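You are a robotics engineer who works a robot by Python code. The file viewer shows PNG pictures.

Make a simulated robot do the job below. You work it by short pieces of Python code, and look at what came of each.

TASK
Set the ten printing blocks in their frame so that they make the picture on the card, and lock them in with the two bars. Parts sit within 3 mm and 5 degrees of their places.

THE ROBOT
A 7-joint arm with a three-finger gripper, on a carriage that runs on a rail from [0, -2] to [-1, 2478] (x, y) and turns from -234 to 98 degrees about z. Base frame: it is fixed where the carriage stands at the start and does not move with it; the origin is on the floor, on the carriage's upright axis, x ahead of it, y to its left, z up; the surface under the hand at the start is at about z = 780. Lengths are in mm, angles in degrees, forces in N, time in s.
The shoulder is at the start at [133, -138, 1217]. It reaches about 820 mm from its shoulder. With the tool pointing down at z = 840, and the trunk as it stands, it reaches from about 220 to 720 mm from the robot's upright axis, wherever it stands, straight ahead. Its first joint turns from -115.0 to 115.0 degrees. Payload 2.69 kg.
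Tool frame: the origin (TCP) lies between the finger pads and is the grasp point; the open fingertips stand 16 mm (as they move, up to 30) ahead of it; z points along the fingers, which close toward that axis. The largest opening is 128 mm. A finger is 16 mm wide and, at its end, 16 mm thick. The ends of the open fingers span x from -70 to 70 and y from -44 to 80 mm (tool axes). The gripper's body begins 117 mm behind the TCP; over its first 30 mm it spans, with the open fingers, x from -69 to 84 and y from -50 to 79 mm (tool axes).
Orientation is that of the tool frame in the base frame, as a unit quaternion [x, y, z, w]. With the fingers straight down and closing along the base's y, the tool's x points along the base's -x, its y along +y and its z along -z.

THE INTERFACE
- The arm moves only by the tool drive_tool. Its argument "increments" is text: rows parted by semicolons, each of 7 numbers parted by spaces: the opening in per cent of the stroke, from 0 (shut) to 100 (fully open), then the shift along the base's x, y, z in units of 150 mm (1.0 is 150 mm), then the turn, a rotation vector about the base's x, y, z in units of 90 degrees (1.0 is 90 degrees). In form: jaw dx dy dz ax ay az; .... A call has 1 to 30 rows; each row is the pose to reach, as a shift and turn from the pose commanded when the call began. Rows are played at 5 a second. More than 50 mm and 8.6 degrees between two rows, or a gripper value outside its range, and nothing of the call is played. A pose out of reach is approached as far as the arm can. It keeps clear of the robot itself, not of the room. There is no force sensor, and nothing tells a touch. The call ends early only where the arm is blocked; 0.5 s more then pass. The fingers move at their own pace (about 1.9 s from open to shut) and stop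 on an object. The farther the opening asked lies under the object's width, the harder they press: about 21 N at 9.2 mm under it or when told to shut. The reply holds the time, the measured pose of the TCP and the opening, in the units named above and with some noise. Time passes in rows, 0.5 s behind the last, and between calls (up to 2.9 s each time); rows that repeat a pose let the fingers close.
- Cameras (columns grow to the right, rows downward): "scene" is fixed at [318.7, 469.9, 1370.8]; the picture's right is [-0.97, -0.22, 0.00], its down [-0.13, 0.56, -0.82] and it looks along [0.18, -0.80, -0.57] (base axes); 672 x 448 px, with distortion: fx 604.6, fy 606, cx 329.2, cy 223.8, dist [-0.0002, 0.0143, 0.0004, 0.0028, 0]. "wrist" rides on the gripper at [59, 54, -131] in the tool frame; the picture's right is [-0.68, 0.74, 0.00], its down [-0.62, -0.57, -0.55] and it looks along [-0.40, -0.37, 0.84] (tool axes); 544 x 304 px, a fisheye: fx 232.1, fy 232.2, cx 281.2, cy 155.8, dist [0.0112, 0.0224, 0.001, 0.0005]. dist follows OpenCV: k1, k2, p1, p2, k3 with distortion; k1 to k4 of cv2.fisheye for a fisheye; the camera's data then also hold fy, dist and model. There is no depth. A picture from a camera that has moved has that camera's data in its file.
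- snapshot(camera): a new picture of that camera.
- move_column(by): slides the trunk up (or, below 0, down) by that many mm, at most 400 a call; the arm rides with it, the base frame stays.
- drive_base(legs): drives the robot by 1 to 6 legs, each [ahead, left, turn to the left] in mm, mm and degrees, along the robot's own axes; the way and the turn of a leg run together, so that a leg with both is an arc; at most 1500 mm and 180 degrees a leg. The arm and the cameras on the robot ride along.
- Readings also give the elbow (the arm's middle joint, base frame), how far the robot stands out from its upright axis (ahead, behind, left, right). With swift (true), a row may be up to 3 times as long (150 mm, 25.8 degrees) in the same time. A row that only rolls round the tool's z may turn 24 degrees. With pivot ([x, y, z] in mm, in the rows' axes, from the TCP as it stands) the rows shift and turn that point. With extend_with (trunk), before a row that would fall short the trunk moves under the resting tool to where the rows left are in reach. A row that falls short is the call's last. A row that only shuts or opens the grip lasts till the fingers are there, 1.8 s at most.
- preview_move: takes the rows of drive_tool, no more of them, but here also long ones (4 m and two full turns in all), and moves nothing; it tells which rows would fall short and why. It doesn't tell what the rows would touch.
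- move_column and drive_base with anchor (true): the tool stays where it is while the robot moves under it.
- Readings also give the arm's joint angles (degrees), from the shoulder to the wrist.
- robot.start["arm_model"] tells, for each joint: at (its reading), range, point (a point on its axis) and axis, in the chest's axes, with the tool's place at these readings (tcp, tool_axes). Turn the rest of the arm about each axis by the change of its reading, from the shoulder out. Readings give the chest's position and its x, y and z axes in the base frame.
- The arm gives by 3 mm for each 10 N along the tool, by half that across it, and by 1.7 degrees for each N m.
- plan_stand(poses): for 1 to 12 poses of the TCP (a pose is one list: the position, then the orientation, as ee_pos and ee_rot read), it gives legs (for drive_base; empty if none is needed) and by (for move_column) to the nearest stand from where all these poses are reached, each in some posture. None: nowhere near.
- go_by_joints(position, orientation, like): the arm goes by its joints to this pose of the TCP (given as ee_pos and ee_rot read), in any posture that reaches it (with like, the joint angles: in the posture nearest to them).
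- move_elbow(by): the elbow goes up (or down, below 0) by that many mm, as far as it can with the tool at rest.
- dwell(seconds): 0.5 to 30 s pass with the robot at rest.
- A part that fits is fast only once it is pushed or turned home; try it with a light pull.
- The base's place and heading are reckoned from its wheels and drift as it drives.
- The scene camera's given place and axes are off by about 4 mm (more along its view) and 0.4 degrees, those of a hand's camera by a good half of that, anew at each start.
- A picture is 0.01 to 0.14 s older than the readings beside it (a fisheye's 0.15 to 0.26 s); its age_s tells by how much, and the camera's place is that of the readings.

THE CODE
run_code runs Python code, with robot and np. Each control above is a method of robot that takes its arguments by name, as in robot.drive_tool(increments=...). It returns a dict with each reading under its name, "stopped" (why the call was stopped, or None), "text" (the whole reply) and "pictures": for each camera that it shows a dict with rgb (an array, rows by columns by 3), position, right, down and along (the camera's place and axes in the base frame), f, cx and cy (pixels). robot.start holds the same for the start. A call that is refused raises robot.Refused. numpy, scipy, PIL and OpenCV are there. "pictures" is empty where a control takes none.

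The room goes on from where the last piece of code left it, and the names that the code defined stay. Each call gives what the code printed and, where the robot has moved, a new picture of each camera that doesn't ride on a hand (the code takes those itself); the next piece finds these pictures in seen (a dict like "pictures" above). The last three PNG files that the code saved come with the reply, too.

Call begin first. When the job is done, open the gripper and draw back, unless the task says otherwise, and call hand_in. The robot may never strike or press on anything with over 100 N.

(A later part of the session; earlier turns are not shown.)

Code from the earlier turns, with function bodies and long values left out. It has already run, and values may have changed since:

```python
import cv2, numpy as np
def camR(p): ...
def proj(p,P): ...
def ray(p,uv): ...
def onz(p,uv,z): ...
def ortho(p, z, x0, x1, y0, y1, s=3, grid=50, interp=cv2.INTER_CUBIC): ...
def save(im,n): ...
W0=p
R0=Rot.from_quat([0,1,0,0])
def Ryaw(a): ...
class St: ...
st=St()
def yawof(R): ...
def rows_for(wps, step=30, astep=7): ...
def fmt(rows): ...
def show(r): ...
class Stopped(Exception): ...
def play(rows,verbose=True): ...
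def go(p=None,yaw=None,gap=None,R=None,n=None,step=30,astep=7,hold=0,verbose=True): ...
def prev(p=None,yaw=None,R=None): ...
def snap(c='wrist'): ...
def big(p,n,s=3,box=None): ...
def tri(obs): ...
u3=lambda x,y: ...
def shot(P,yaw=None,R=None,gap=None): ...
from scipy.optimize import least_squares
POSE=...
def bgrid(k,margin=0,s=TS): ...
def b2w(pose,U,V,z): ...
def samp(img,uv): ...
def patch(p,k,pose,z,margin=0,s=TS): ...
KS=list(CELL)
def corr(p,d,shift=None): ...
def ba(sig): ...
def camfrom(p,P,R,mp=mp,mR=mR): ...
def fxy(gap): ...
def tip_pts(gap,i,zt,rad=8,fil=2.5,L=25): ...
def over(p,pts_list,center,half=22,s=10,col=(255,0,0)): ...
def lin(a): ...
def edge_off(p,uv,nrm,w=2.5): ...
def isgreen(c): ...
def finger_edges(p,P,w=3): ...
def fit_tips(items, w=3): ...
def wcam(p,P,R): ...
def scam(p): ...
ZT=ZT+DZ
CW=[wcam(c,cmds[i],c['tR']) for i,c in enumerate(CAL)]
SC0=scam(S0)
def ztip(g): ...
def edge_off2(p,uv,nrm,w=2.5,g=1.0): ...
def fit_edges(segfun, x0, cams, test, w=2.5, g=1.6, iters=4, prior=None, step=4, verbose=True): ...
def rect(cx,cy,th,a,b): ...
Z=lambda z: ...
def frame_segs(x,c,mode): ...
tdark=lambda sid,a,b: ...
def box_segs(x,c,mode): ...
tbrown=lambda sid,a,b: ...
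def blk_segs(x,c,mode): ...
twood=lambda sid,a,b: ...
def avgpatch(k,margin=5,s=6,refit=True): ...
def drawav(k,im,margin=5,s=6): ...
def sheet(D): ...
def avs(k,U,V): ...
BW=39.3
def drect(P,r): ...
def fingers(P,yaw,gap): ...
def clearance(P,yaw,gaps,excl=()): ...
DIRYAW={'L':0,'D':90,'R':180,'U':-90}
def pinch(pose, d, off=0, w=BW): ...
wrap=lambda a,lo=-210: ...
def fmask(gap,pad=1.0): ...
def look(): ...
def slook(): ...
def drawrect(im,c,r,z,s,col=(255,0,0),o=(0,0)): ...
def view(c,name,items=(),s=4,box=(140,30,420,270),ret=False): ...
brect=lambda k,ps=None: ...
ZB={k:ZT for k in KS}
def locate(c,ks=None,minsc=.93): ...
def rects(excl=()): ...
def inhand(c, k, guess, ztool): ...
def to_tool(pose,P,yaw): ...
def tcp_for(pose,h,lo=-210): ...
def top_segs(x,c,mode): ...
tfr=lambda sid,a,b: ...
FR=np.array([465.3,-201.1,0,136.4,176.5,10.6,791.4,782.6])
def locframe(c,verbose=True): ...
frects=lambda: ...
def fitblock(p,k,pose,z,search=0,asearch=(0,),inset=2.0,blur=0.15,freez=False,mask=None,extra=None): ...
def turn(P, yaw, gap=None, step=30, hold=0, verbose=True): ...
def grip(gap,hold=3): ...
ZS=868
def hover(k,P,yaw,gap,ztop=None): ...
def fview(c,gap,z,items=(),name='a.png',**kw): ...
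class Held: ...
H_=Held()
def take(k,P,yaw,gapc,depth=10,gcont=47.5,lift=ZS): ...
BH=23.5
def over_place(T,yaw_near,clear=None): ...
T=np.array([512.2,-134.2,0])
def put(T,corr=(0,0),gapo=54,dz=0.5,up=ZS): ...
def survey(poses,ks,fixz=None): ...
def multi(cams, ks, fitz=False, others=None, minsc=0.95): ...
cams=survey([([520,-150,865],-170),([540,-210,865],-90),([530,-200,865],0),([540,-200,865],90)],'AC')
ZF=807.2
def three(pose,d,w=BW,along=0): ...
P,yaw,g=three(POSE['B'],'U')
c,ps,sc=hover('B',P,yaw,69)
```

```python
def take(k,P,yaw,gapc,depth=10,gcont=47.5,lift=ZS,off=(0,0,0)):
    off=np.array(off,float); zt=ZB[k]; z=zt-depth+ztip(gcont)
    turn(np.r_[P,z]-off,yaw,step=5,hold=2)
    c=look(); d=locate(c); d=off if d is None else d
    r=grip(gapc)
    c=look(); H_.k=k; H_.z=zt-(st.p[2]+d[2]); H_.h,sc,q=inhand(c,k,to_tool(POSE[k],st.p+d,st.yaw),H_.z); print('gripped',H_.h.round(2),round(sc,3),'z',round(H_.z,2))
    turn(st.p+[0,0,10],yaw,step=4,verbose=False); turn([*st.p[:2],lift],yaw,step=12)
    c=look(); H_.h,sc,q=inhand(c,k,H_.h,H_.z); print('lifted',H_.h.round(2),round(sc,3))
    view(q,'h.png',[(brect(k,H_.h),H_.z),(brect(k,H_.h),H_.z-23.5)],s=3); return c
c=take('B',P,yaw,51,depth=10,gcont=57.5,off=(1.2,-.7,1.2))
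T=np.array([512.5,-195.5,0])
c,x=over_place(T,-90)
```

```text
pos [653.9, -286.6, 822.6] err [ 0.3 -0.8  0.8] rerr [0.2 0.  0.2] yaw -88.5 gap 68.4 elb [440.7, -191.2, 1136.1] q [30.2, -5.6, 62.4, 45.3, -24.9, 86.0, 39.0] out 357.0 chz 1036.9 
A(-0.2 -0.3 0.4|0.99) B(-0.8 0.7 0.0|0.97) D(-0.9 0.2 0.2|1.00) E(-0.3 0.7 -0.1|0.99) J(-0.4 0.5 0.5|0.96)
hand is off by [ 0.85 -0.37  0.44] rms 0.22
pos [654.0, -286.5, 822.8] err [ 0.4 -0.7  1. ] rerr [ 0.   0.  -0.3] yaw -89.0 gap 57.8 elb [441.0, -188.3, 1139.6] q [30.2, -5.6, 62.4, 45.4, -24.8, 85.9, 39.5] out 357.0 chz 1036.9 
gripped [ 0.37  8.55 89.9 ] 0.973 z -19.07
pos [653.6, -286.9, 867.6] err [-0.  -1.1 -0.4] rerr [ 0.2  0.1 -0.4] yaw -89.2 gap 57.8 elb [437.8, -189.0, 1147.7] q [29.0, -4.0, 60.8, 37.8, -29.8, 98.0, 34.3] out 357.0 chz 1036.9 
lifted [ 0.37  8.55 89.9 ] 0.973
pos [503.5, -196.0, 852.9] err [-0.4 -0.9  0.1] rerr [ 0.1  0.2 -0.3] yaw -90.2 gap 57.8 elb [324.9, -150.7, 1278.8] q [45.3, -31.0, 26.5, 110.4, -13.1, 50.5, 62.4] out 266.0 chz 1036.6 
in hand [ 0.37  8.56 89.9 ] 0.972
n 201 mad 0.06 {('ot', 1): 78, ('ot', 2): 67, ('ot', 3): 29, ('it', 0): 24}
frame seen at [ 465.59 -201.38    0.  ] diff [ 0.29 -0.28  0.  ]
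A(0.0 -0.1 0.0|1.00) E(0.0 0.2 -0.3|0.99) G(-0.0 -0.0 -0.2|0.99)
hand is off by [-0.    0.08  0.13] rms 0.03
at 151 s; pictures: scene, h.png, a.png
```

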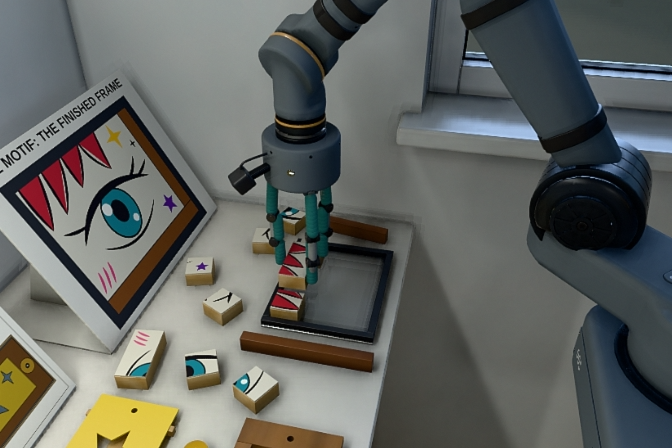

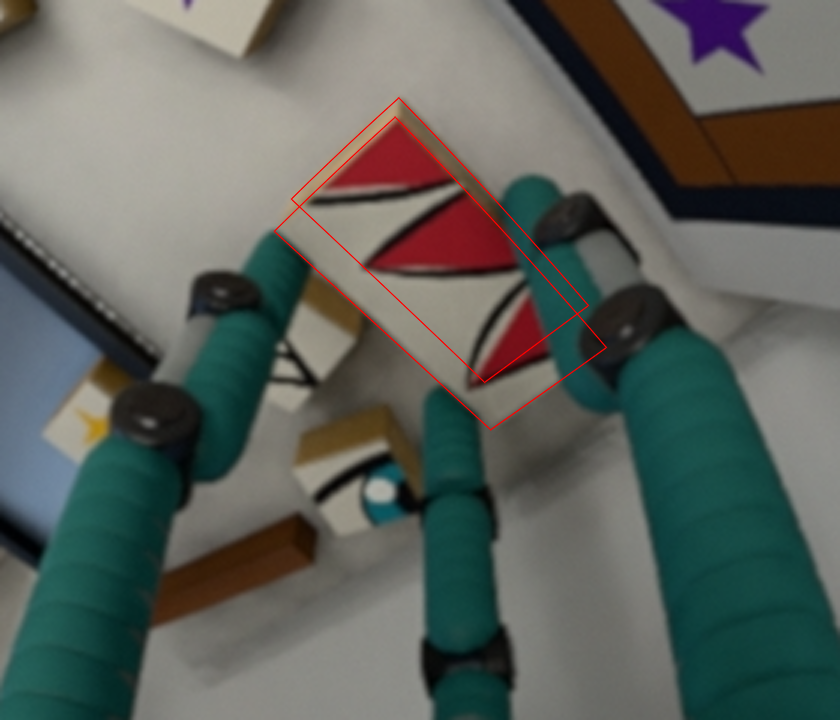

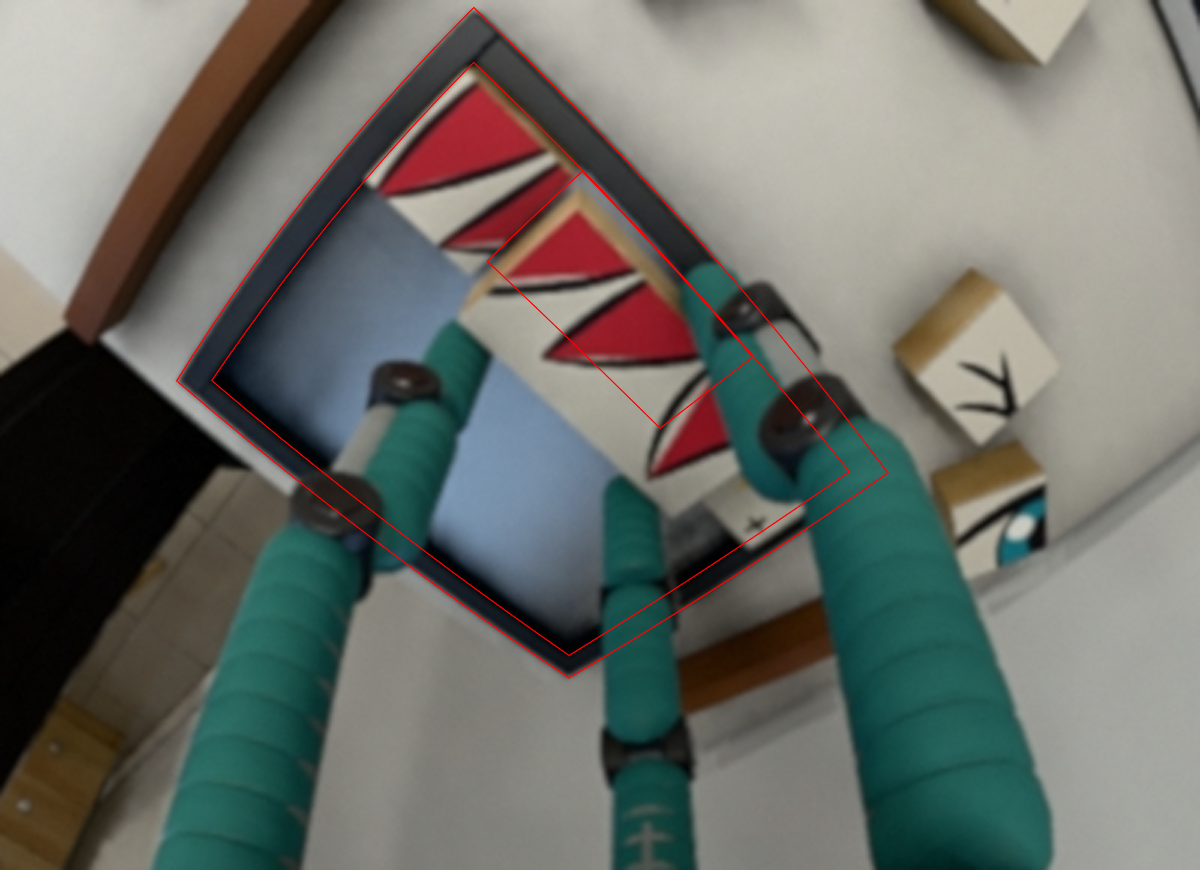

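```python
T=np.array([511.8,-195.7,0])
c=put(T,(0.1,-.1),gapo=65,dz=0.3)
locate(c)
view(c,'a.png',frects()+[(brect(k),ZF) for k in 'ABC'],box=(80,0,480,290),s=3)
```

```text
pos [505.1, -196.6, 827.0] err [ 1.8 -1.2  0.4] rerr [ 0.1  0.2 -0.3] yaw -90.2 gap 57.8 elb [336.3, -151.7, 1268.4] q [45.5, -31.1, 29.9, 112.0, -11.4, 44.5, 64.0] out 267.0 chz 1036.6 
down, change in hand [ 0.  0. -0.] 0.972
pos [505.1, -196.6, 827.3] err [ 1.8 -1.2  0.7] rerr [ 0.1  0.1 -0.3] yaw -90.2 gap 64.9 elb [336.3, -151.7, 1268.4] q [45.5, -31.1, 29.9, 112.0, -11.4, 44.5, 64.0] out 267.0 chz 1036.6 
let go, change [-0.29  0.36  0.24] 0.972
pos [503.3, -196.7, 868.5] err [-0.  -1.3  0.5] rerr [ 0.1  0.1 -0.3] yaw -90.2 gap 64.9 elb [319.9, -151.1, 1284.2] q [44.7, -30.0, 24.5, 109.3, -14.2, 54.1, 60.9] out 267.0 chz 1036.6 
stands at [ 512.31 -195.08   -0.01] 0.986
A(-0.7 0.3 0.1|1.00) B(-0.0 -0.0 -0.0|0.99) G(-0.8 0.5 -0.0|0.99)
hand is off by [ 0.65 -0.25  0.38] rms 0.26
at 158 s; pictures: scene, a.png
```

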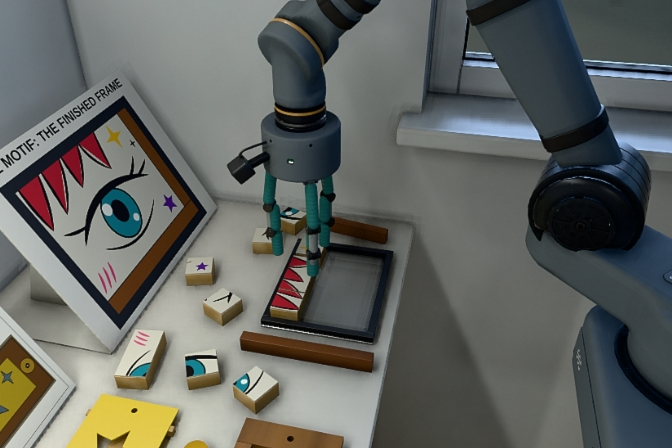

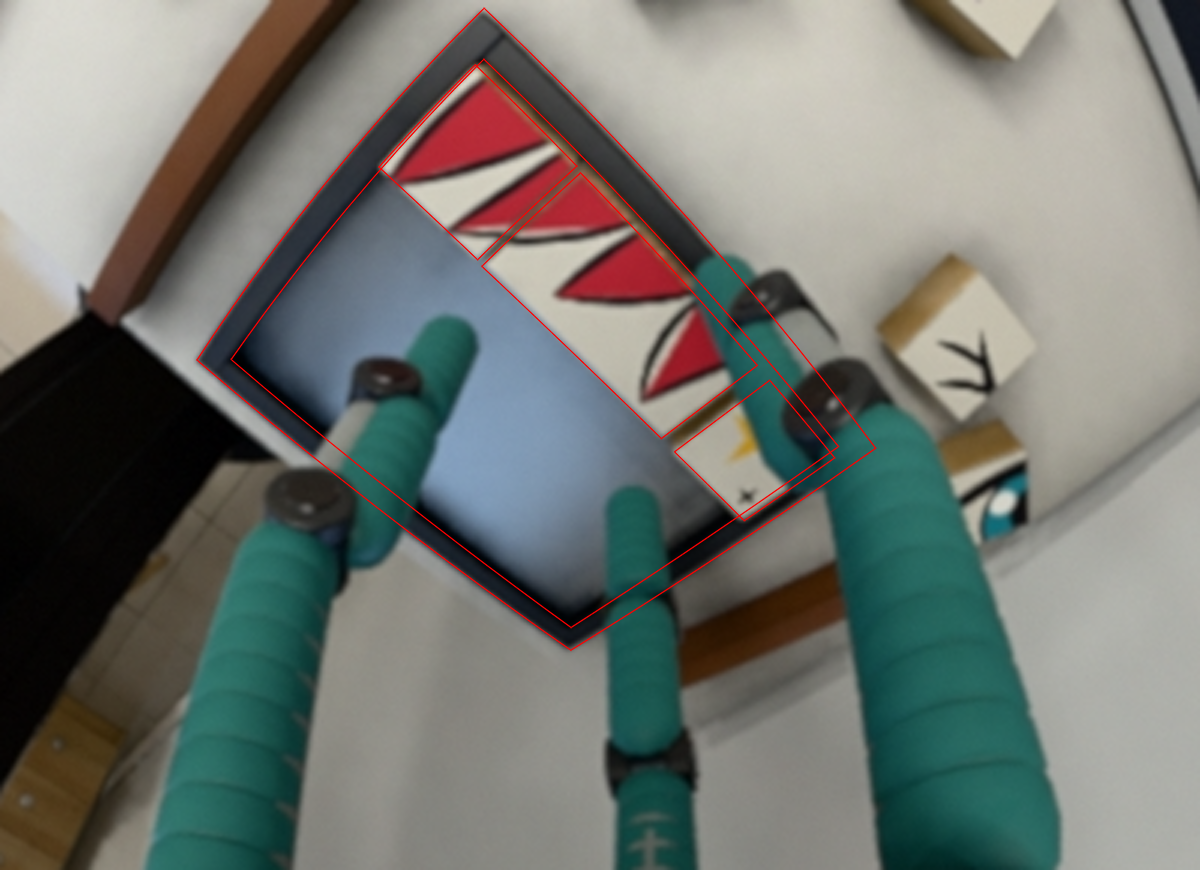

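```python
POSE['B']=np.array([512.9,-195.35,0])
PG=14; PF=(PG/2+8)/2+8   # the pushing line lies PF ahead of the TCP
ZP=795+ztip(PG)
def rel(c,ks):
    out={}
    for k in ks:
        ps,_,sc=fitblock(c,k,POSE[k],ZB[k]); out[k]=(ps,sc)
    print('  '.join('%s(%.2f %.2f %.2f|%.2f)'%(k,*ps,sc) for k,(ps,sc) in out.items())); return out
y0=POSE['C'][1]-19.9-PF-4
turn([512.3,y0,ZS],60,gap=PG,hold=4)
turn([512.3,y0,ZF+6+ztip(PG)],60,hold=1)
c=look(); locate(c); locframe(c); fview(c,PG,ZF,[(brect(k),ZF) for k in 'ABC']+frects(),box=(80,0,480,290),s=3)
ims=[ortho(q,779.5,380,730,-440,-300,3,grid=25) for q in [CW[3],CW[12],SC0]]
save(np.hstack(ims),'b.png')
```

```text
pos [511.8, -301.0, 867.9] err [-0.5 -0.4 -0.1] rerr [ 0.2  0.1 -0.1] yaw 59.9 gap 13.9 elb [313.1, -216.3, 1249.7] q [61.0, -37.2, 36.2, 87.6, -17.8, 66.1, -101.9] out 371.0 chz 1037.7 
pos [512.1, -301.1, 839.4] err [-0.2 -0.5 -1.5] rerr [ 0.2  0.1 -0.1] yaw 59.9 gap 13.9 elb [327.1, -219.9, 1242.0] q [61.6, -38.0, 39.1, 89.7, -15.9, 60.2, -99.7] out 371.0 chz 1037.7 
A(1.3 -0.2 0.2|0.96) B(0.5 -0.1 -0.2|0.99)
hand is off by [-1.1  -0.46  0.72] rms 0.2
n 141 mad 0.12 {('ot', 0): 3, ('ot', 1): 24, ('ot', 2): 66, ('it', 3): 45}
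frame seen at [ 463.9  -201.32   -0.32] diff [-1.4  -0.22 -0.32]
at 164 s; pictures: scene, a.png, b.png
```

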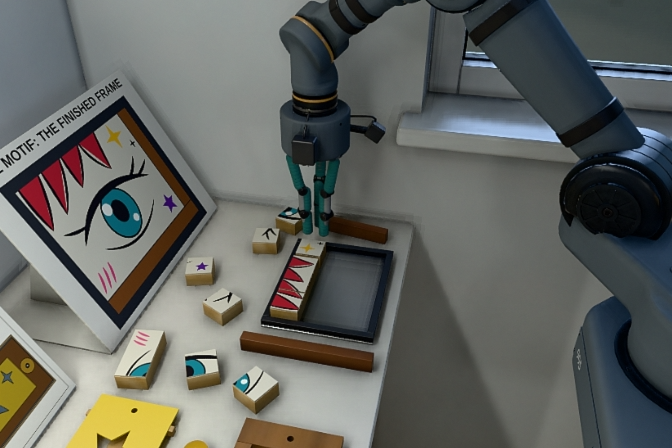

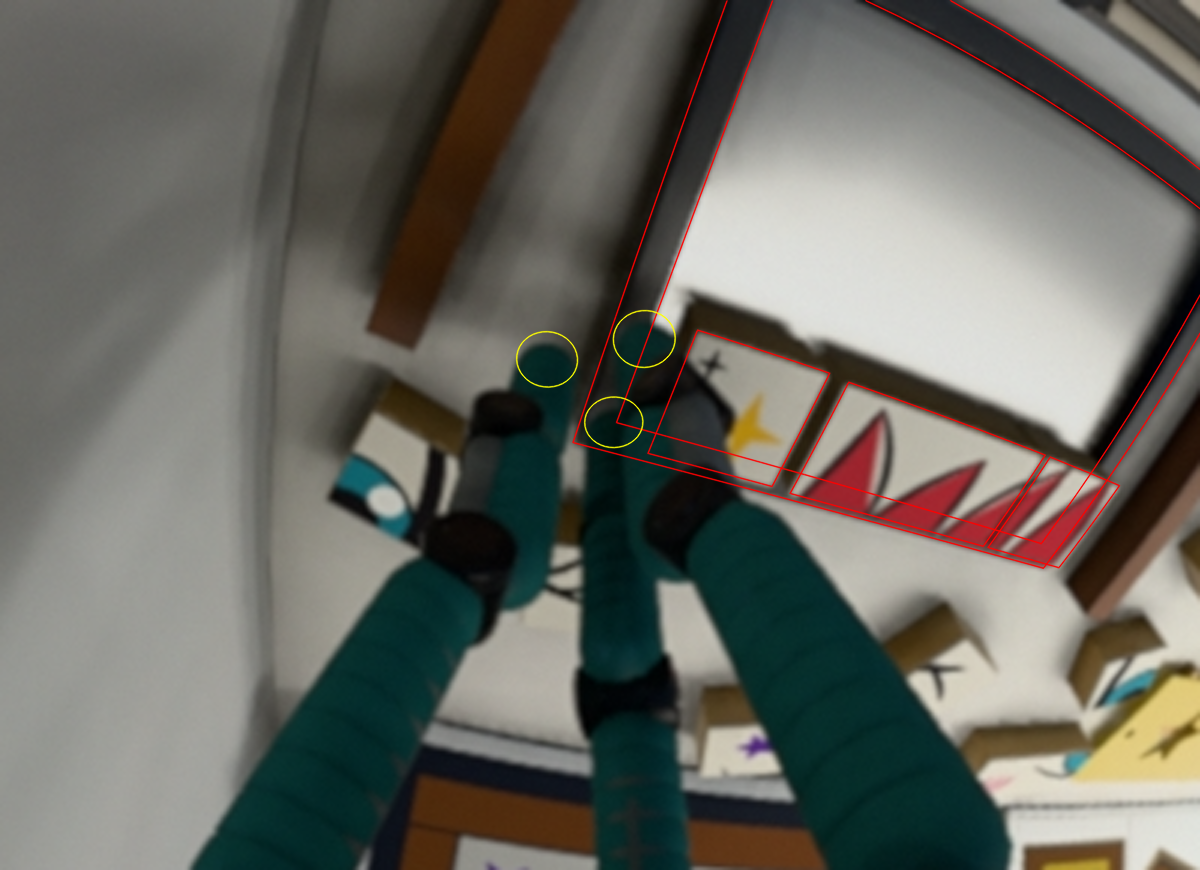

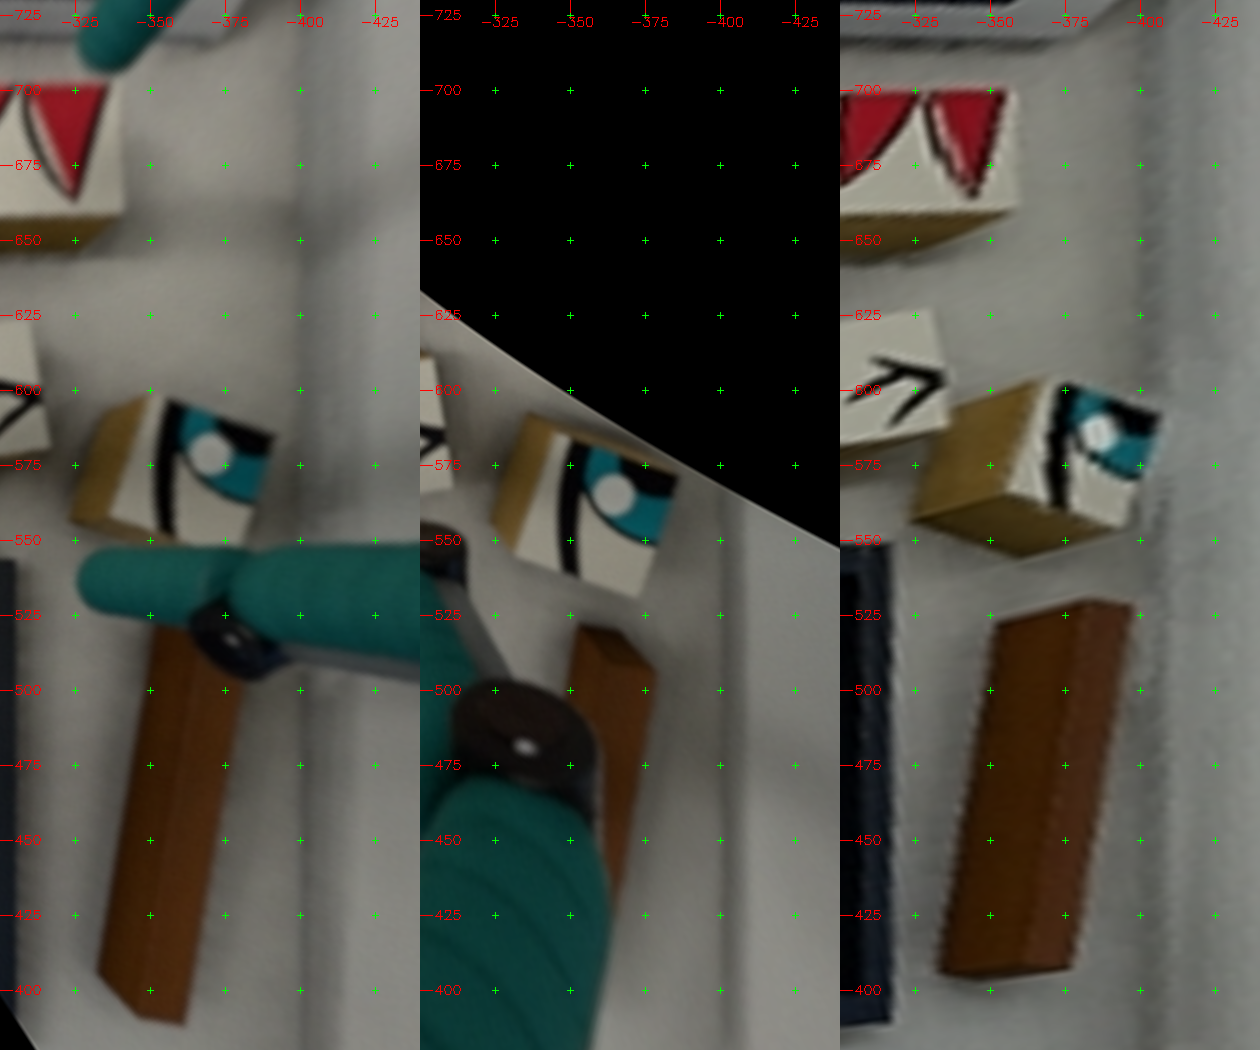

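```python
def savg(n=3):
    ps=[snap('scene') for i in range(n)]; p=dict(ps[0]); p['rgb']=np.mean([q['rgb'] for q in ps],axis=0).round().astype(np.uint8); return scam(p)
def srel(ks,fr=True,s=None):
    s=savg() if s is None else s; out={}
    for k in ks:
        ps,_,sc=fitblock(s,k,POSE[k],ZB[k],blur=.3); out[k]=ps
        print('%s(%.2f %.2f %.2f|%.2f)'%(k,*ps,sc),end='  ')
    if fr: print('frame',fit_edges(top_segs,FR[:3],[s],tfr,g=1.0,step=2,iters=3,prior=lambda x:(x-FR[:3])*.3,verbose=False).round(2),end='')
    print(); return out
srel('ABC')
turn([512.3,y0,ZP],60,step=5,hold=1); srel('AB')
for yc in [-256,-254.5,-253.5,-252.7]:
    turn([512.3,yc-19.9-PF,ZP],60,step=2,hold=1,verbose=False); POSE['C'][1]=yc; print(yc,end=' '); srel('ABC')
```

```text
A(512.76 -134.13 -0.23|0.97)  B(512.92 -196.19 -0.09|0.98)  C(512.53 -261.98 0.16|0.93)  frame [ 465.38 -202.58    0.05]
pos [512.1, -299.9, 822.2] err [-0.2  0.7 -0.5] rerr [ 0.2  0.1 -0.1] yaw 59.9 gap 13.9 elb [331.5, -222.0, 1231.2] q [61.8, -38.3, 41.1, 90.5, -14.9, 56.8, -98.6] out 371.0 chz 1037.7 
A(512.76 -134.13 -0.23|0.97)  B(512.93 -196.19 -0.10|0.98)  frame [ 465.34 -202.62    0.06]
-256 A(512.76 -134.13 -0.23|0.97)  B(512.93 -196.19 -0.11|0.98)  C(512.93 -257.91 0.67|0.93)  frame [ 465.4  -202.56    0.08]
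-254.5 A(512.76 -134.13 -0.22|0.97)  B(513.11 -195.45 -0.13|0.98)  C(513.06 -255.39 0.06|0.92)  frame [ 465.38 -202.59    0.09]
-253.5 A(512.76 -134.13 -0.22|0.97)  B(513.11 -195.18 -0.20|0.98)  C(512.90 -255.08 -0.66|0.91)  frame [ 465.38 -202.57    0.09]
-252.7 A(512.75 -134.11 -0.22|0.97)  B(513.12 -194.24 -0.16|0.98)  C(512.73 -253.90 0.40|0.94)  frame [ 465.41 -202.62    0.06]
at 168 s; pictures: scene
```

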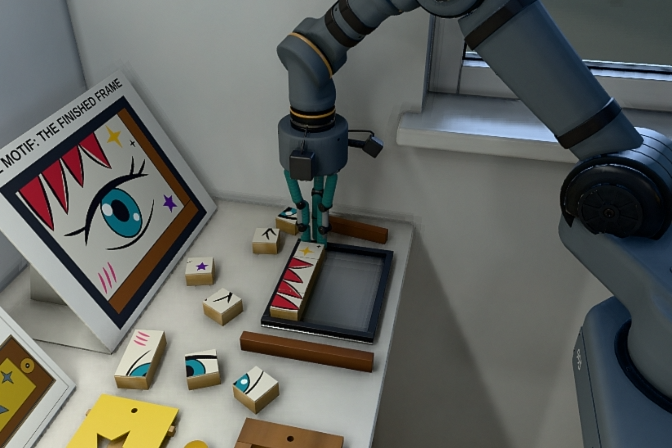

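```python
for yc in [-252.1,-251.5,-250.9]:
    turn([512.3,yc-19.9-PF,ZP],60,step=2,hold=1,verbose=False); POSE['C'][1]=yc-1; POSE['B'][1]=yc+59; print(yc,end=' '); srel('ABC')
```

```text
-252.1 A(512.70 -133.30 -0.19|0.97)  B(513.06 -193.42 0.03|0.98)  C(512.91 -253.29 0.33|0.93)  frame [ 465.36 -202.58    0.08]
-251.5 A(512.70 -132.31 -0.16|0.97)  B(513.05 -192.43 -0.03|0.98)  C(512.56 -252.25 -0.68|0.94)  frame [ 465.37 -202.63    0.06]
-250.9 A(512.77 -132.29 -0.01|0.97)  B(513.37 -192.42 0.12|0.98)  C(513.10 -252.25 -1.16|0.94)  frame [ 465.42 -202.62    0.1 ]
at 170 s; pictures: scene
```

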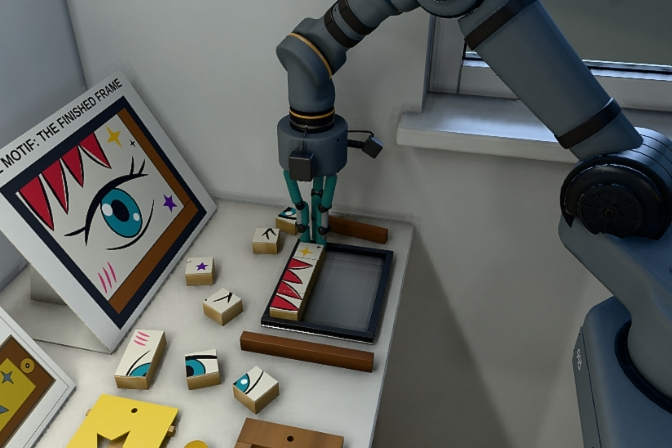

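```python
turn(st.p+[0,-4,0],60,step=2,verbose=False); turn([*st.p[:2],ZS],60,step=12,verbose=False)
BW=40.0
FR=np.array([465.3,-201.1,0,136.4,176.5,10.6,791.4,783.6])
POSE['A']=np.array([512.9,-131.8,0]);POSE['B']=np.array([513.3,-191.8,0]);POSE['C']=np.array([512.9,-251.7,0])
P,yaw,g=pinch(POSE['D'],'D'); print(P,yaw,g,clearance(P,yaw,(46,57),('D',)))
turn([530,-200,ZS],60,gap=57,verbose=False)
c,ps,sc=hover('D',P,yaw,57); d=locate(c); srel('ABC')
fview(c,57,ZT,[(brect(k),ZT) for k in 'D'],s=3)
```

```text
[ 590.21471133 -111.09257139] 63.75626292165978 47.8549397723726 (np.float64(16.3), 'LB')
pos [589.7, -111.3, 841.1] err [-0.5 -0.2  0.1] rerr [-0.3  0.2 -0.2] yaw 63.6 gap 57.3 elb [383.6, -110.9, 1233.6] q [46.2, -46.5, 41.0, 86.0, -16.9, 62.3, -80.2] out 218.0 chz 1038.5 
seen D [ 604.19 -118.57  -26.43] 0.987 diff [-0.34 -0.42 -0.18]
A(-0.0 -0.0 -0.0|0.97) D(-0.3 -0.4 -0.2|0.99) G(-0.3 -0.8 -0.0|1.00) I(-0.0 -0.5 -0.0|1.00)
hand is off by [0.13 0.31 0.15] rms 0.23
A(512.82 -132.33 0.01|0.97)  B(513.35 -192.46 0.13|0.98)  C(513.03 -252.33 -1.27|0.93)  frame [ 465.54 -202.58   -0.01]
at 176 s; pictures: scene, a.png
```

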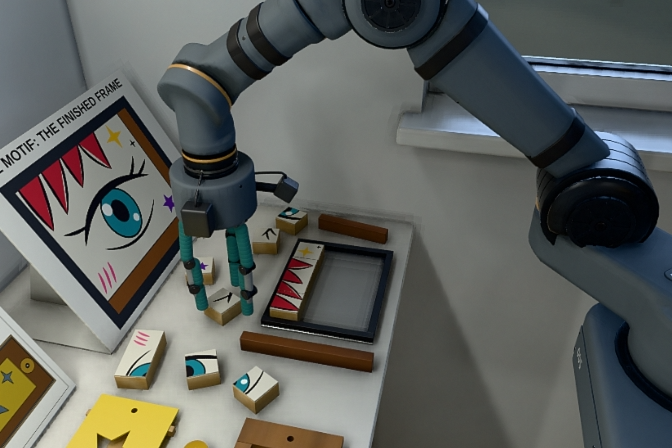

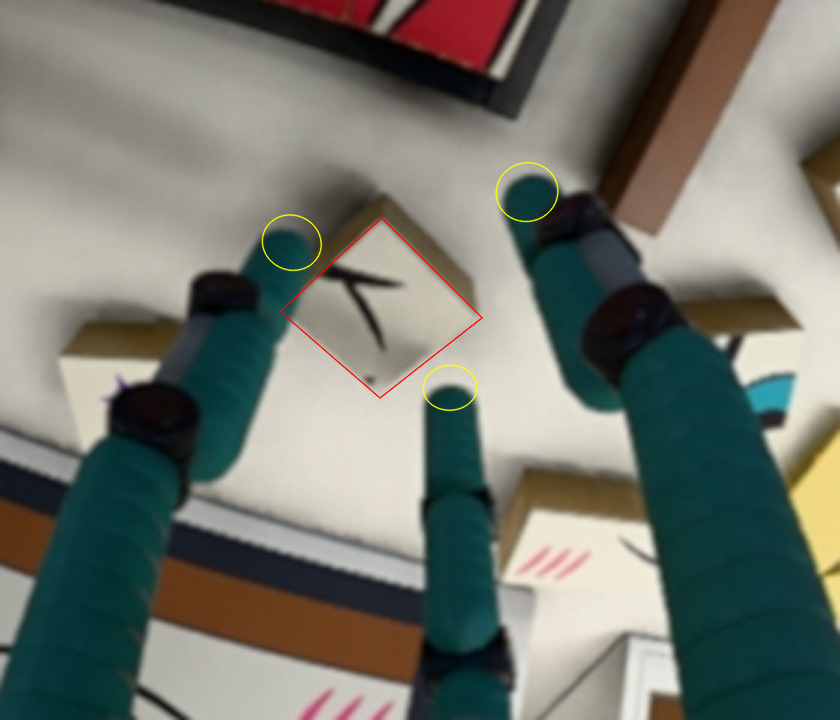

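```python
pinch.__defaults__=(0,40.0); three.__defaults__=(40.0,0)
c=take('D',P,yaw,41,depth=10,off=(.2,.3,.1))
T=np.array([470.6,-133.6,0])
c,x=over_place(T,90)
```

```text
pos [589.5, -111.5, 823.0] err [-0.5 -0.1 -0. ] rerr [-0.3  0.2 -0.2] yaw 63.6 gap 57.3 elb [391.6, -112.9, 1224.3] q [46.6, -46.9, 43.1, 86.7, -15.9, 58.9, -79.1] out 218.0 chz 1038.5 
A(-0.0 -0.0 -0.0|0.96) D(-0.8 -0.3 -0.2|0.98) G(-0.7 -0.7 -0.1|1.00) I(-0.5 -0.4 -0.0|0.99)
hand is off by [0.54 0.25 0.14] rms 0.34
pos [589.6, -111.6, 823.0] err [-0.4 -0.2 -0. ] rerr [-0.3  0.2 -0.2] yaw 63.6 gap 46.8 elb [391.6, -112.9, 1224.3] q [46.6, -46.9, 43.1, 86.7, -15.9, 58.9, -79.1] out 219.0 chz 1038.5 
gripped [ -0.12 -15.13 -89.84] 0.971 z -20.04
pos [590.0, -111.8, 868.0] err [-0.  -0.4  0. ] rerr [-0.1  0.2 -0.2] yaw 63.6 gap 46.8 elb [375.2, -110.5, 1244.2] q [44.8, -44.6, 37.9, 84.8, -18.6, 67.5, -82.3] out 219.0 chz 1038.5 
lifted [ -0.12 -15.12 -89.81] 0.974
pos [455.1, -134.5, 853.8] err [-0.4 -1.1  0.1] rerr [-0.2  0.  -0.1] yaw 89.7 gap 46.8 elb [279.2, -135.1, 1288.6] q [60.6, -61.0, 22.6, 118.0, -12.1, 45.8, -101.0] out 218.0 chz 1038.5 
in hand [ -0.05 -15.1  -89.85] 0.991
n 110 mad 0.1 {('ot', 0): 12, ('ot', 1): 16, ('ot', 2): 46, ('ot', 3): 33}
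frame seen at [ 464.1  -201.39    0.07] diff [-1.2  -0.29  0.07]
B(0.2 -0.4 0.0|0.99) C(0.2 -0.4 0.2|0.99) E(0.4 -0.5 -0.2|0.99) G(0.3 -0.5 0.2|0.97) I(0.4 -0.4 -0.2|0.95) J(0.9 -0.6 0.4|0.94)
hand is off by [-0.23  0.43 -0.1 ] rms 0.08
at 189 s; pictures: scene, h.png, a.png
```

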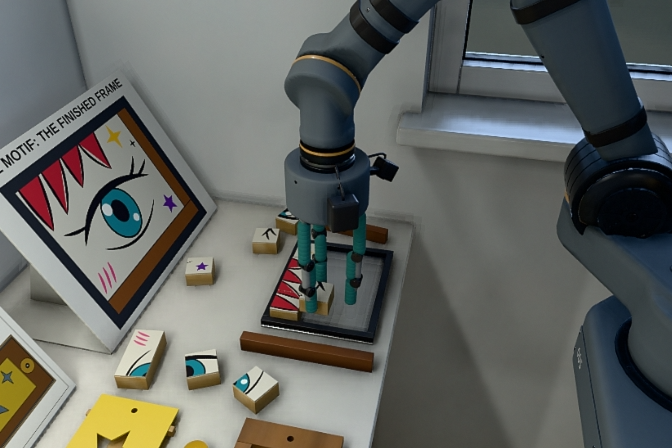

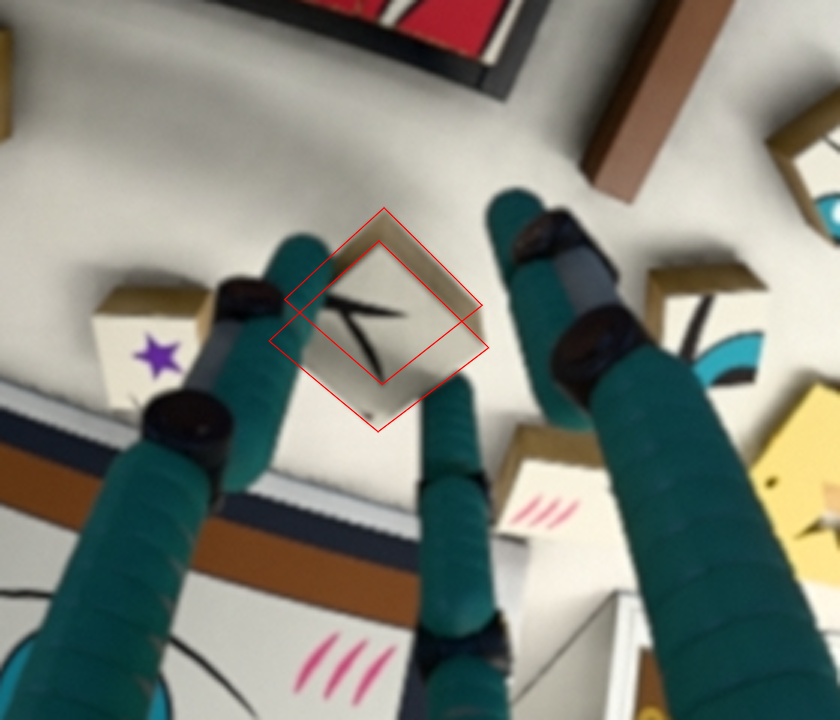

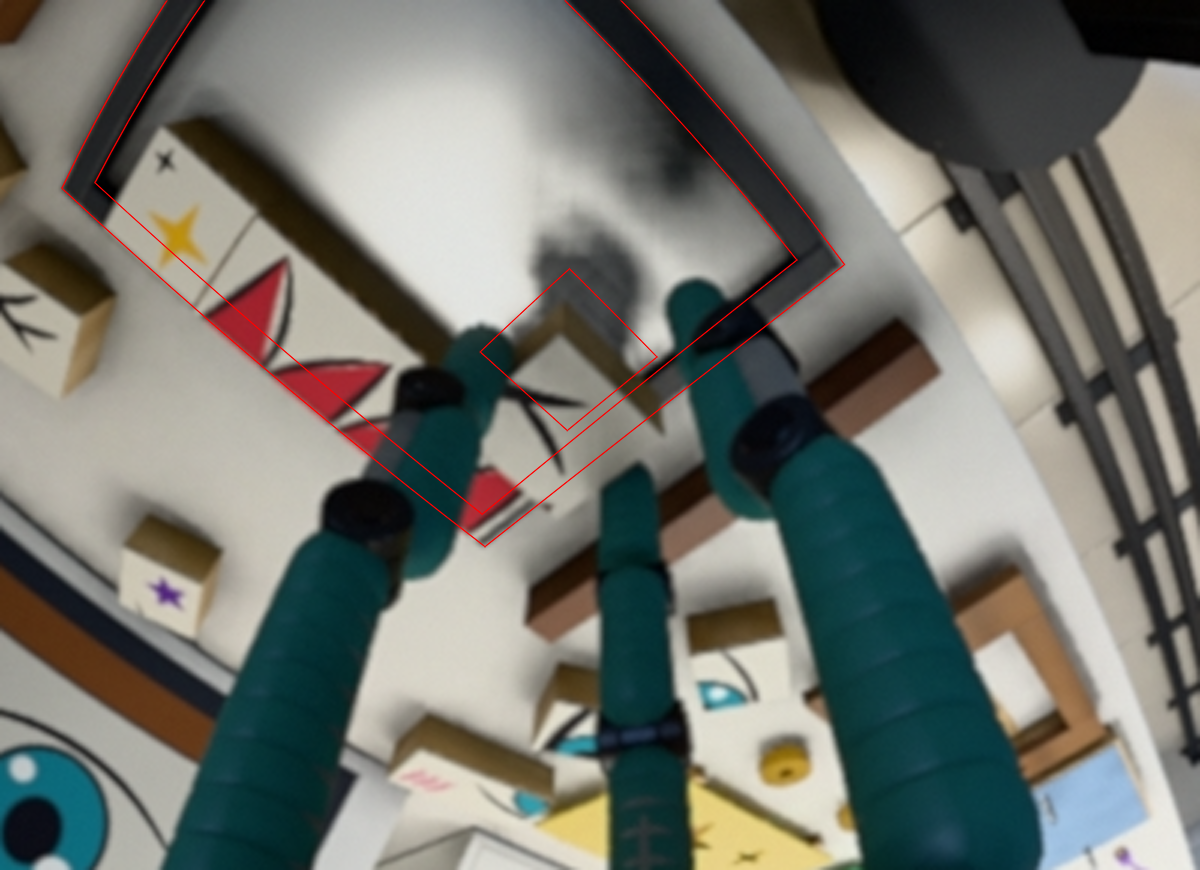

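```python
c=put(T,(.2,-.4),dz=.3); locate(c)
P,yaw,g=pinch(POSE['G'],'D'); print(P,yaw,g,clearance(P,yaw,(46,57),('G',)))
turn([560,-220,ZS],-20,gap=57,verbose=False)
c,ps,sc=hover('G',P,yaw,57); d=locate(c); srel('ABCD')
fview(c,57,ZT,[(brect(k),ZT) for k in 'GE'],s=3)
```

```text
pos [455.0, -135.1, 828.3] err [-0.7 -1.2  0.8] rerr [-0.2 -0.2 -0.2] yaw 89.7 gap 46.8 elb [291.7, -134.2, 1278.1] q [61.0, -61.5, 26.5, 119.3, -10.5, 39.6, -99.3] out 219.0 chz 1038.5 
down, change in hand [ 0. -0. -0.] 0.991
pos [455.1, -135.1, 828.1] err [-0.6 -1.2  0.6] rerr [-0.2 -0.2 -0.2] yaw 89.7 gap 53.6 elb [291.7, -134.2, 1278.1] q [61.0, -61.5, 26.5, 119.3, -10.5, 39.6, -99.3] out 219.0 chz 1038.5 
let go, change [-0.17  0.02 -0.02] 0.991
pos [455.4, -134.7, 868.0] err [-0.3 -0.8  0. ] rerr [-0.2 -0.2 -0.2] yaw 89.7 gap 53.6 elb [270.6, -131.9, 1296.0] q [59.7, -59.9, 20.3, 117.3, -13.1, 49.2, -102.3] out 219.0 chz 1038.5 
stands at [ 471.46 -134.05   -0.45] 0.994
B(-0.2 -0.3 -0.0|0.99) C(-0.2 -0.2 0.3|0.99) D(-0.0 0.0 -0.0|0.99) E(-0.4 -0.0 -0.1|0.99) G(-0.4 -0.1 0.1|0.97) I(0.1 -0.1 -0.5|0.95) J(-0.2 -0.5 0.5|0.93)
hand is off by [0.13 0.24 0.14] rms 0.12
[ 608.4276377  -279.16159352] -80.84343517472632 48.663230149238075 (np.float64(12.4), 'E')
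pos [607.8, -279.1, 840.9] err [-0.6  0.1 -0.1] rerr [ 0.2 -0.1 -0.1] yaw -81.0 gap 56.7 elb [399.0, -193.0, 1194.5] q [41.3, -18.8, 49.5, 67.5, -20.4, 74.1, 37.6] out 346.0 chz 1035.9 
seen G [ 591.94 -281.93 -170.99] 0.977 diff [-0.52 -0.2  -0.15]
A(-0.3 -0.2 0.1|1.00) B(-0.6 -0.1 0.0|0.99) D(-0.5 0.3 0.1|0.98) G(-0.5 -0.2 -0.2|0.98)
hand is off by [ 0.38  0.08 -0.18] rms 0.14
A(512.77 -132.32 0.02|0.97)  B(513.36 -192.46 0.08|0.98)  C(513.05 -252.31 -1.30|0.94)  D(471.59 -134.32 0.28|0.99)  frame [ 465.55 -202.59    0.05]
at 203 s; pictures: scene, a.png
```

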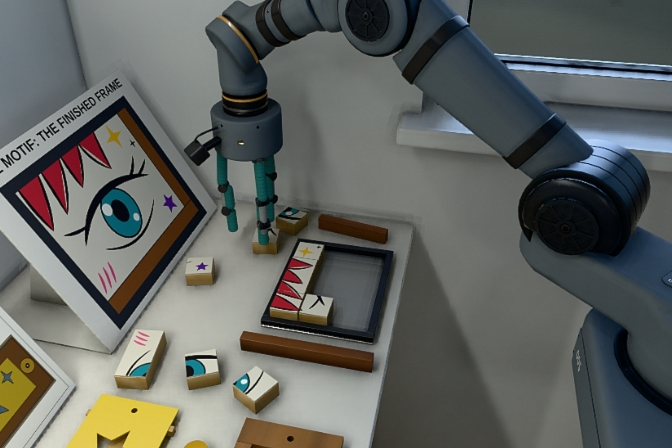

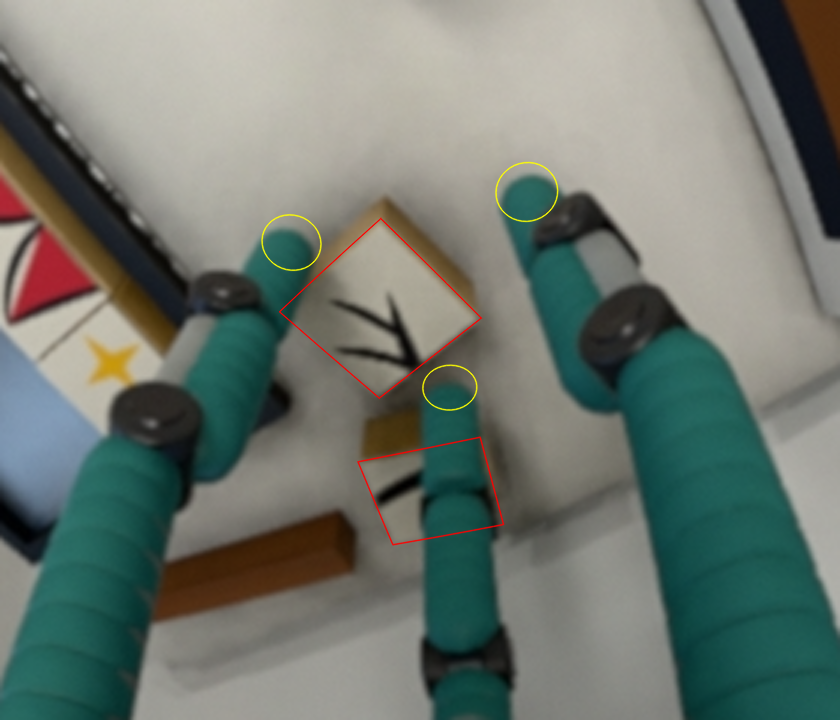

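```python
W0c=wcam(W0,[378.5+.5,-326.8+.55,1100.5-1.2],R0)
def crop(p,box,s=8,gain=1.0):
    im=cv2.resize(p['rgb'][box[1]:box[3],box[0]:box[2]],None,fx=s,fy=s,interpolation=cv2.INTER_CUBIC).astype(np.float32)
    lo,hi=np.percentile(im,[1,99.5]); im=np.clip((im-lo)/(hi-lo)*255,0,255).astype(np.uint8)
    for x in range(-(-box[0]//10)*10,box[2],10): cv2.putText(im,str(x),(int((x-box[0]+.5)*s),12),0,.4,(255,0,0),1); cv2.line(im,(int((x-box[0]+.5)*s),14),(int((x-box[0]+.5)*s),22),(255,0,0))
    for y in range(-(-box[1]//10)*10,box[3],10): cv2.putText(im,str(y),(12,int((y-box[1]+.5)*s)+4),0,.4,(255,0,0),1); cv2.line(im,(0,int((y-box[1]+.5)*s)),(10,int((y-box[1]+.5)*s)),(255,0,0))
    return im
save(np.hstack([crop(SC0,(380,80,480,180)),crop(W0c,(200,70,300,170))]),'a.png')
```

```text
at 203 s; pictures: a.png
```

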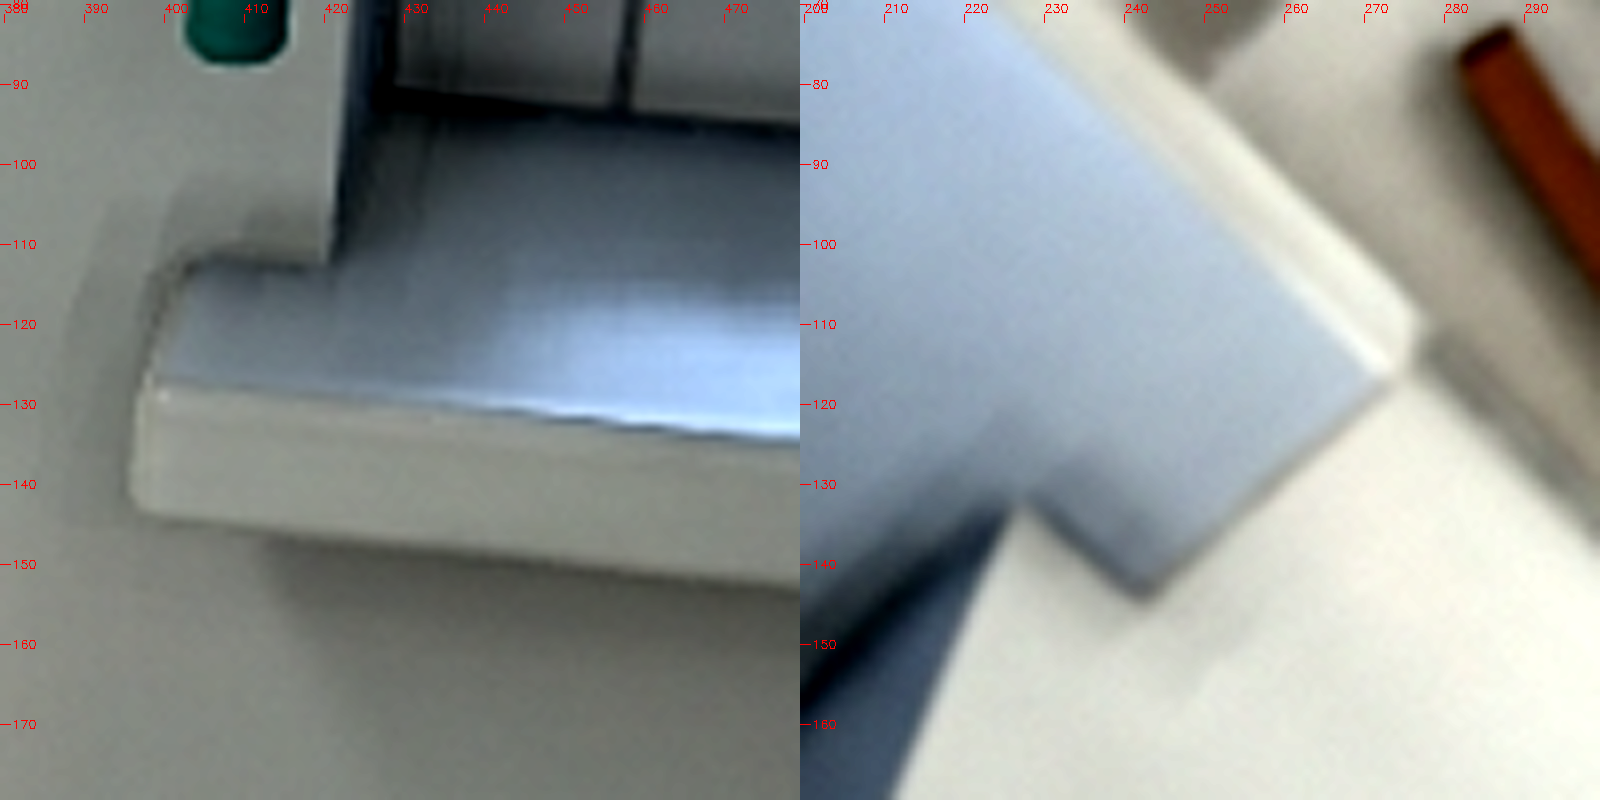

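```python
print('front top',tri([(SC0,(398,127.5)),(W0c,(273,116.5))]))
print('front bottom',tri([(SC0,(396,143)),(W0c,(277.5,108.5))]))
print('sill at wall',tri([(SC0,(403,112)),(W0c,(242.5,144.5))]))
print('reveal',tri([(SC0,(421,113)),(W0c,(226.5,131.5))]))
```

```text
front top (array([ 397.3, -354.1,  979.1]), [1.2, 1.2])
front bottom (array([ 399.1, -349.6,  955.9]), [0.3, 0.3])
sill at wall (array([ 397.6, -408.6,  980.4]), [0.5, 0.5])
reveal (array([ 370.2, -408.8,  981.6]), [0.1, 0.1])
at 203 s; pictures: none, as the robot has not moved
```

```python
def bodypts():
    a=np.linspace(0,2*np.pi,48,endpoint=False); P=[]
    for z in np.arange(-117,-190,-10): P.append(np.c_[52*np.cos(a),52*np.sin(a),np.full(48,z)])
    for z in np.arange(-190,-260,-10): P.append(np.c_[42*np.cos(a),42*np.sin(a),np.full(48,z)])
    P.append(np.array([[x,y,z] for x in (-70,-50) for y in (-20,0,20) for z in np.arange(-120,-190,-10)]))
    d=np.random.RandomState(0).randn(400,3); d/=np.linalg.norm(d,axis=1)[:,None]; P.append(np.array([62,57,-140])+d*27)
    return np.vstack(P)
BP=bodypts()
def room(P,yaw=None,R=None,pr=True):
    X=np.array(P)+(Ryaw(yaw) if R is None else R).apply(BP)
    wall=X[:,1].min()+408
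    sill=np.linalg.norm(np.maximum(np.c_[X[:,0]-400,X[:,1]+349,np.maximum(950-X[:,2],X[:,2]-983)],0),axis=1).min()
    card=(((714-X[:,0])*.861+(X[:,2]-780)*.508)).min()
    if pr: print('room: wall %.0f sill %.0f card %.0f'%(wall,sill,card))
    return min(wall,sill,card)
yaw2=yaw+120
room([*P,823],yaw2); T=np.array([470.2,-263,0]); room([454,-263,827],-150); room([454,-263,827],90)
print(min(room([*P,ZS],y,pr=False) for y in range(-90,45,5)))
c,ps,sc=hover('G',P,yaw2,57); d=locate(c)
fview(c,57,ZT,[(brect(k),ZT) for k in 'GE'],s=3)
```

```text
room: wall 77 sill 118 card 116
room: wall 93 sill 34 card 221
room: wall 56 sill 0 card 262
56.04721774056884
pos [608.0, -278.3, 841.5] err [-0.4  0.9  0.5] rerr [-0.3  0.  -0.1] yaw 39.0 gap 56.7 elb [394.4, -200.2, 1189.3] q [49.1, -29.3, 51.7, 63.4, -21.8, 76.5, -80.3] out 350.0 chz 1038.7 
seen G [ 592.46 -281.87 -170.65] 0.962 diff [-0.01 -0.14  0.19]
A(0.7 -0.3 0.1|1.00) E(0.1 0.2 0.3|0.99) F(0.2 -0.5 0.3|0.93) G(-0.0 -0.1 0.2|0.96) H(-0.0 -0.7 0.0|0.94)
hand is off by [-0.28  0.05  0.42] rms 0.16
at 208 s; pictures: scene, a.png
```

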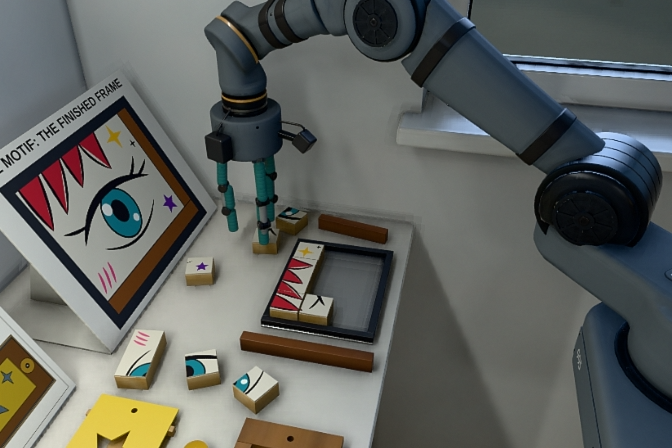

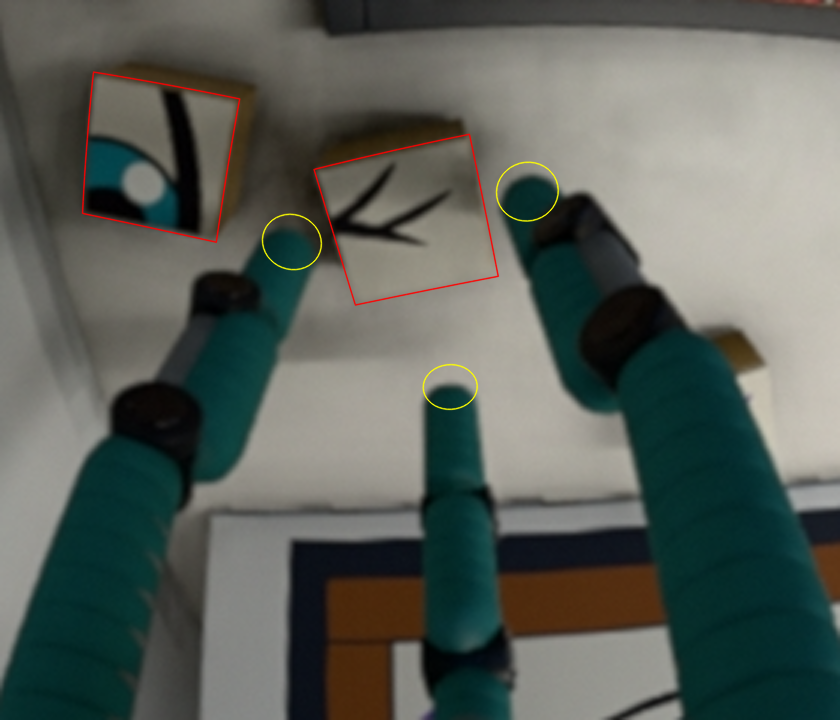

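```python
_play=play
MINROOM=[12]
def play(rows,verbose=True):
    m=min(room(p,R=R,pr=False) for p,R,j in rows)
    if m<MINROOM[0]: raise Stopped('too little room: %.1f'%m)
    return _play(rows,verbose)
c=take('G',P,yaw2,41,depth=10,off=(-.2,.1,.3))
turn([540,-220,ZS],-100,verbose=False)
c,x=over_place(T,-150)
```

```text
pos [609.3, -280.1, 823.3] err [ 0.7 -0.8  0.5] rerr [-0.3  0.  -0.1] yaw 39.0 gap 56.7 elb [397.6, -202.7, 1180.9] q [49.5, -29.7, 53.5, 64.2, -20.6, 73.2, -79.1] out 351.0 chz 1038.7 
A(0.2 0.3 0.1|1.00) E(-0.3 0.4 0.2|0.99) G(-0.2 0.2 0.1|0.96) H(-0.3 -0.1 0.2|0.93)
hand is off by [ 0.11 -0.29  0.19] rms 0.17
pos [609.2, -280.1, 823.3] err [ 0.6 -0.8  0.5] rerr [-0.3  0.  -0.1] yaw 39.0 gap 47.9 elb [397.6, -202.7, 1180.9] q [49.5, -29.8, 53.5, 64.3, -20.6, 73.2, -79.1] out 351.0 chz 1038.7 
gripped [-13.98   8.06 149.79] 0.936 z -19.89
pos [608.0, -278.5, 868.8] err [-0.6  0.8  0.8] rerr [-0.3  0.  -0.1] yaw 39.0 gap 47.9 elb [390.3, -196.8, 1196.0] q [47.3, -26.9, 49.4, 61.4, -23.6, 81.9, -82.8] out 350.0 chz 1038.7 
lifted [-13.98   8.06 149.8 ] 0.932
pos [453.7, -263.9, 854.3] err [-0.4 -0.8  0.7] rerr [-0.1 -0.   0.1] yaw -149.7 gap 48.1 elb [293.0, -185.3, 1283.9] q [51.9, -26.5, 23.8, 114.7, -12.6, 48.2, 111.8] out 334.0 chz 1037.8 
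in hand [-13.87   8.1  150.5 ] 0.975
n 163 mad 0.09 {('ot', 0): 93, ('ot', 1): 32, ('ot', 2): 35}
frame seen at [ 464.6  -201.13    0.1 ] diff [-0.7  -0.03  0.1 ]
A(0.1 -0.7 0.1|0.99) B(-0.6 -0.1 0.2|0.98) C(-0.4 0.1 0.4|1.00) D(-0.1 -0.1 0.3|0.99) I(-0.5 -1.6 0.1|0.96)
hand is off by [ 0.51 -0.35  0.99] rms 0.21
at 222 s; pictures: scene, h.png, a.png
```

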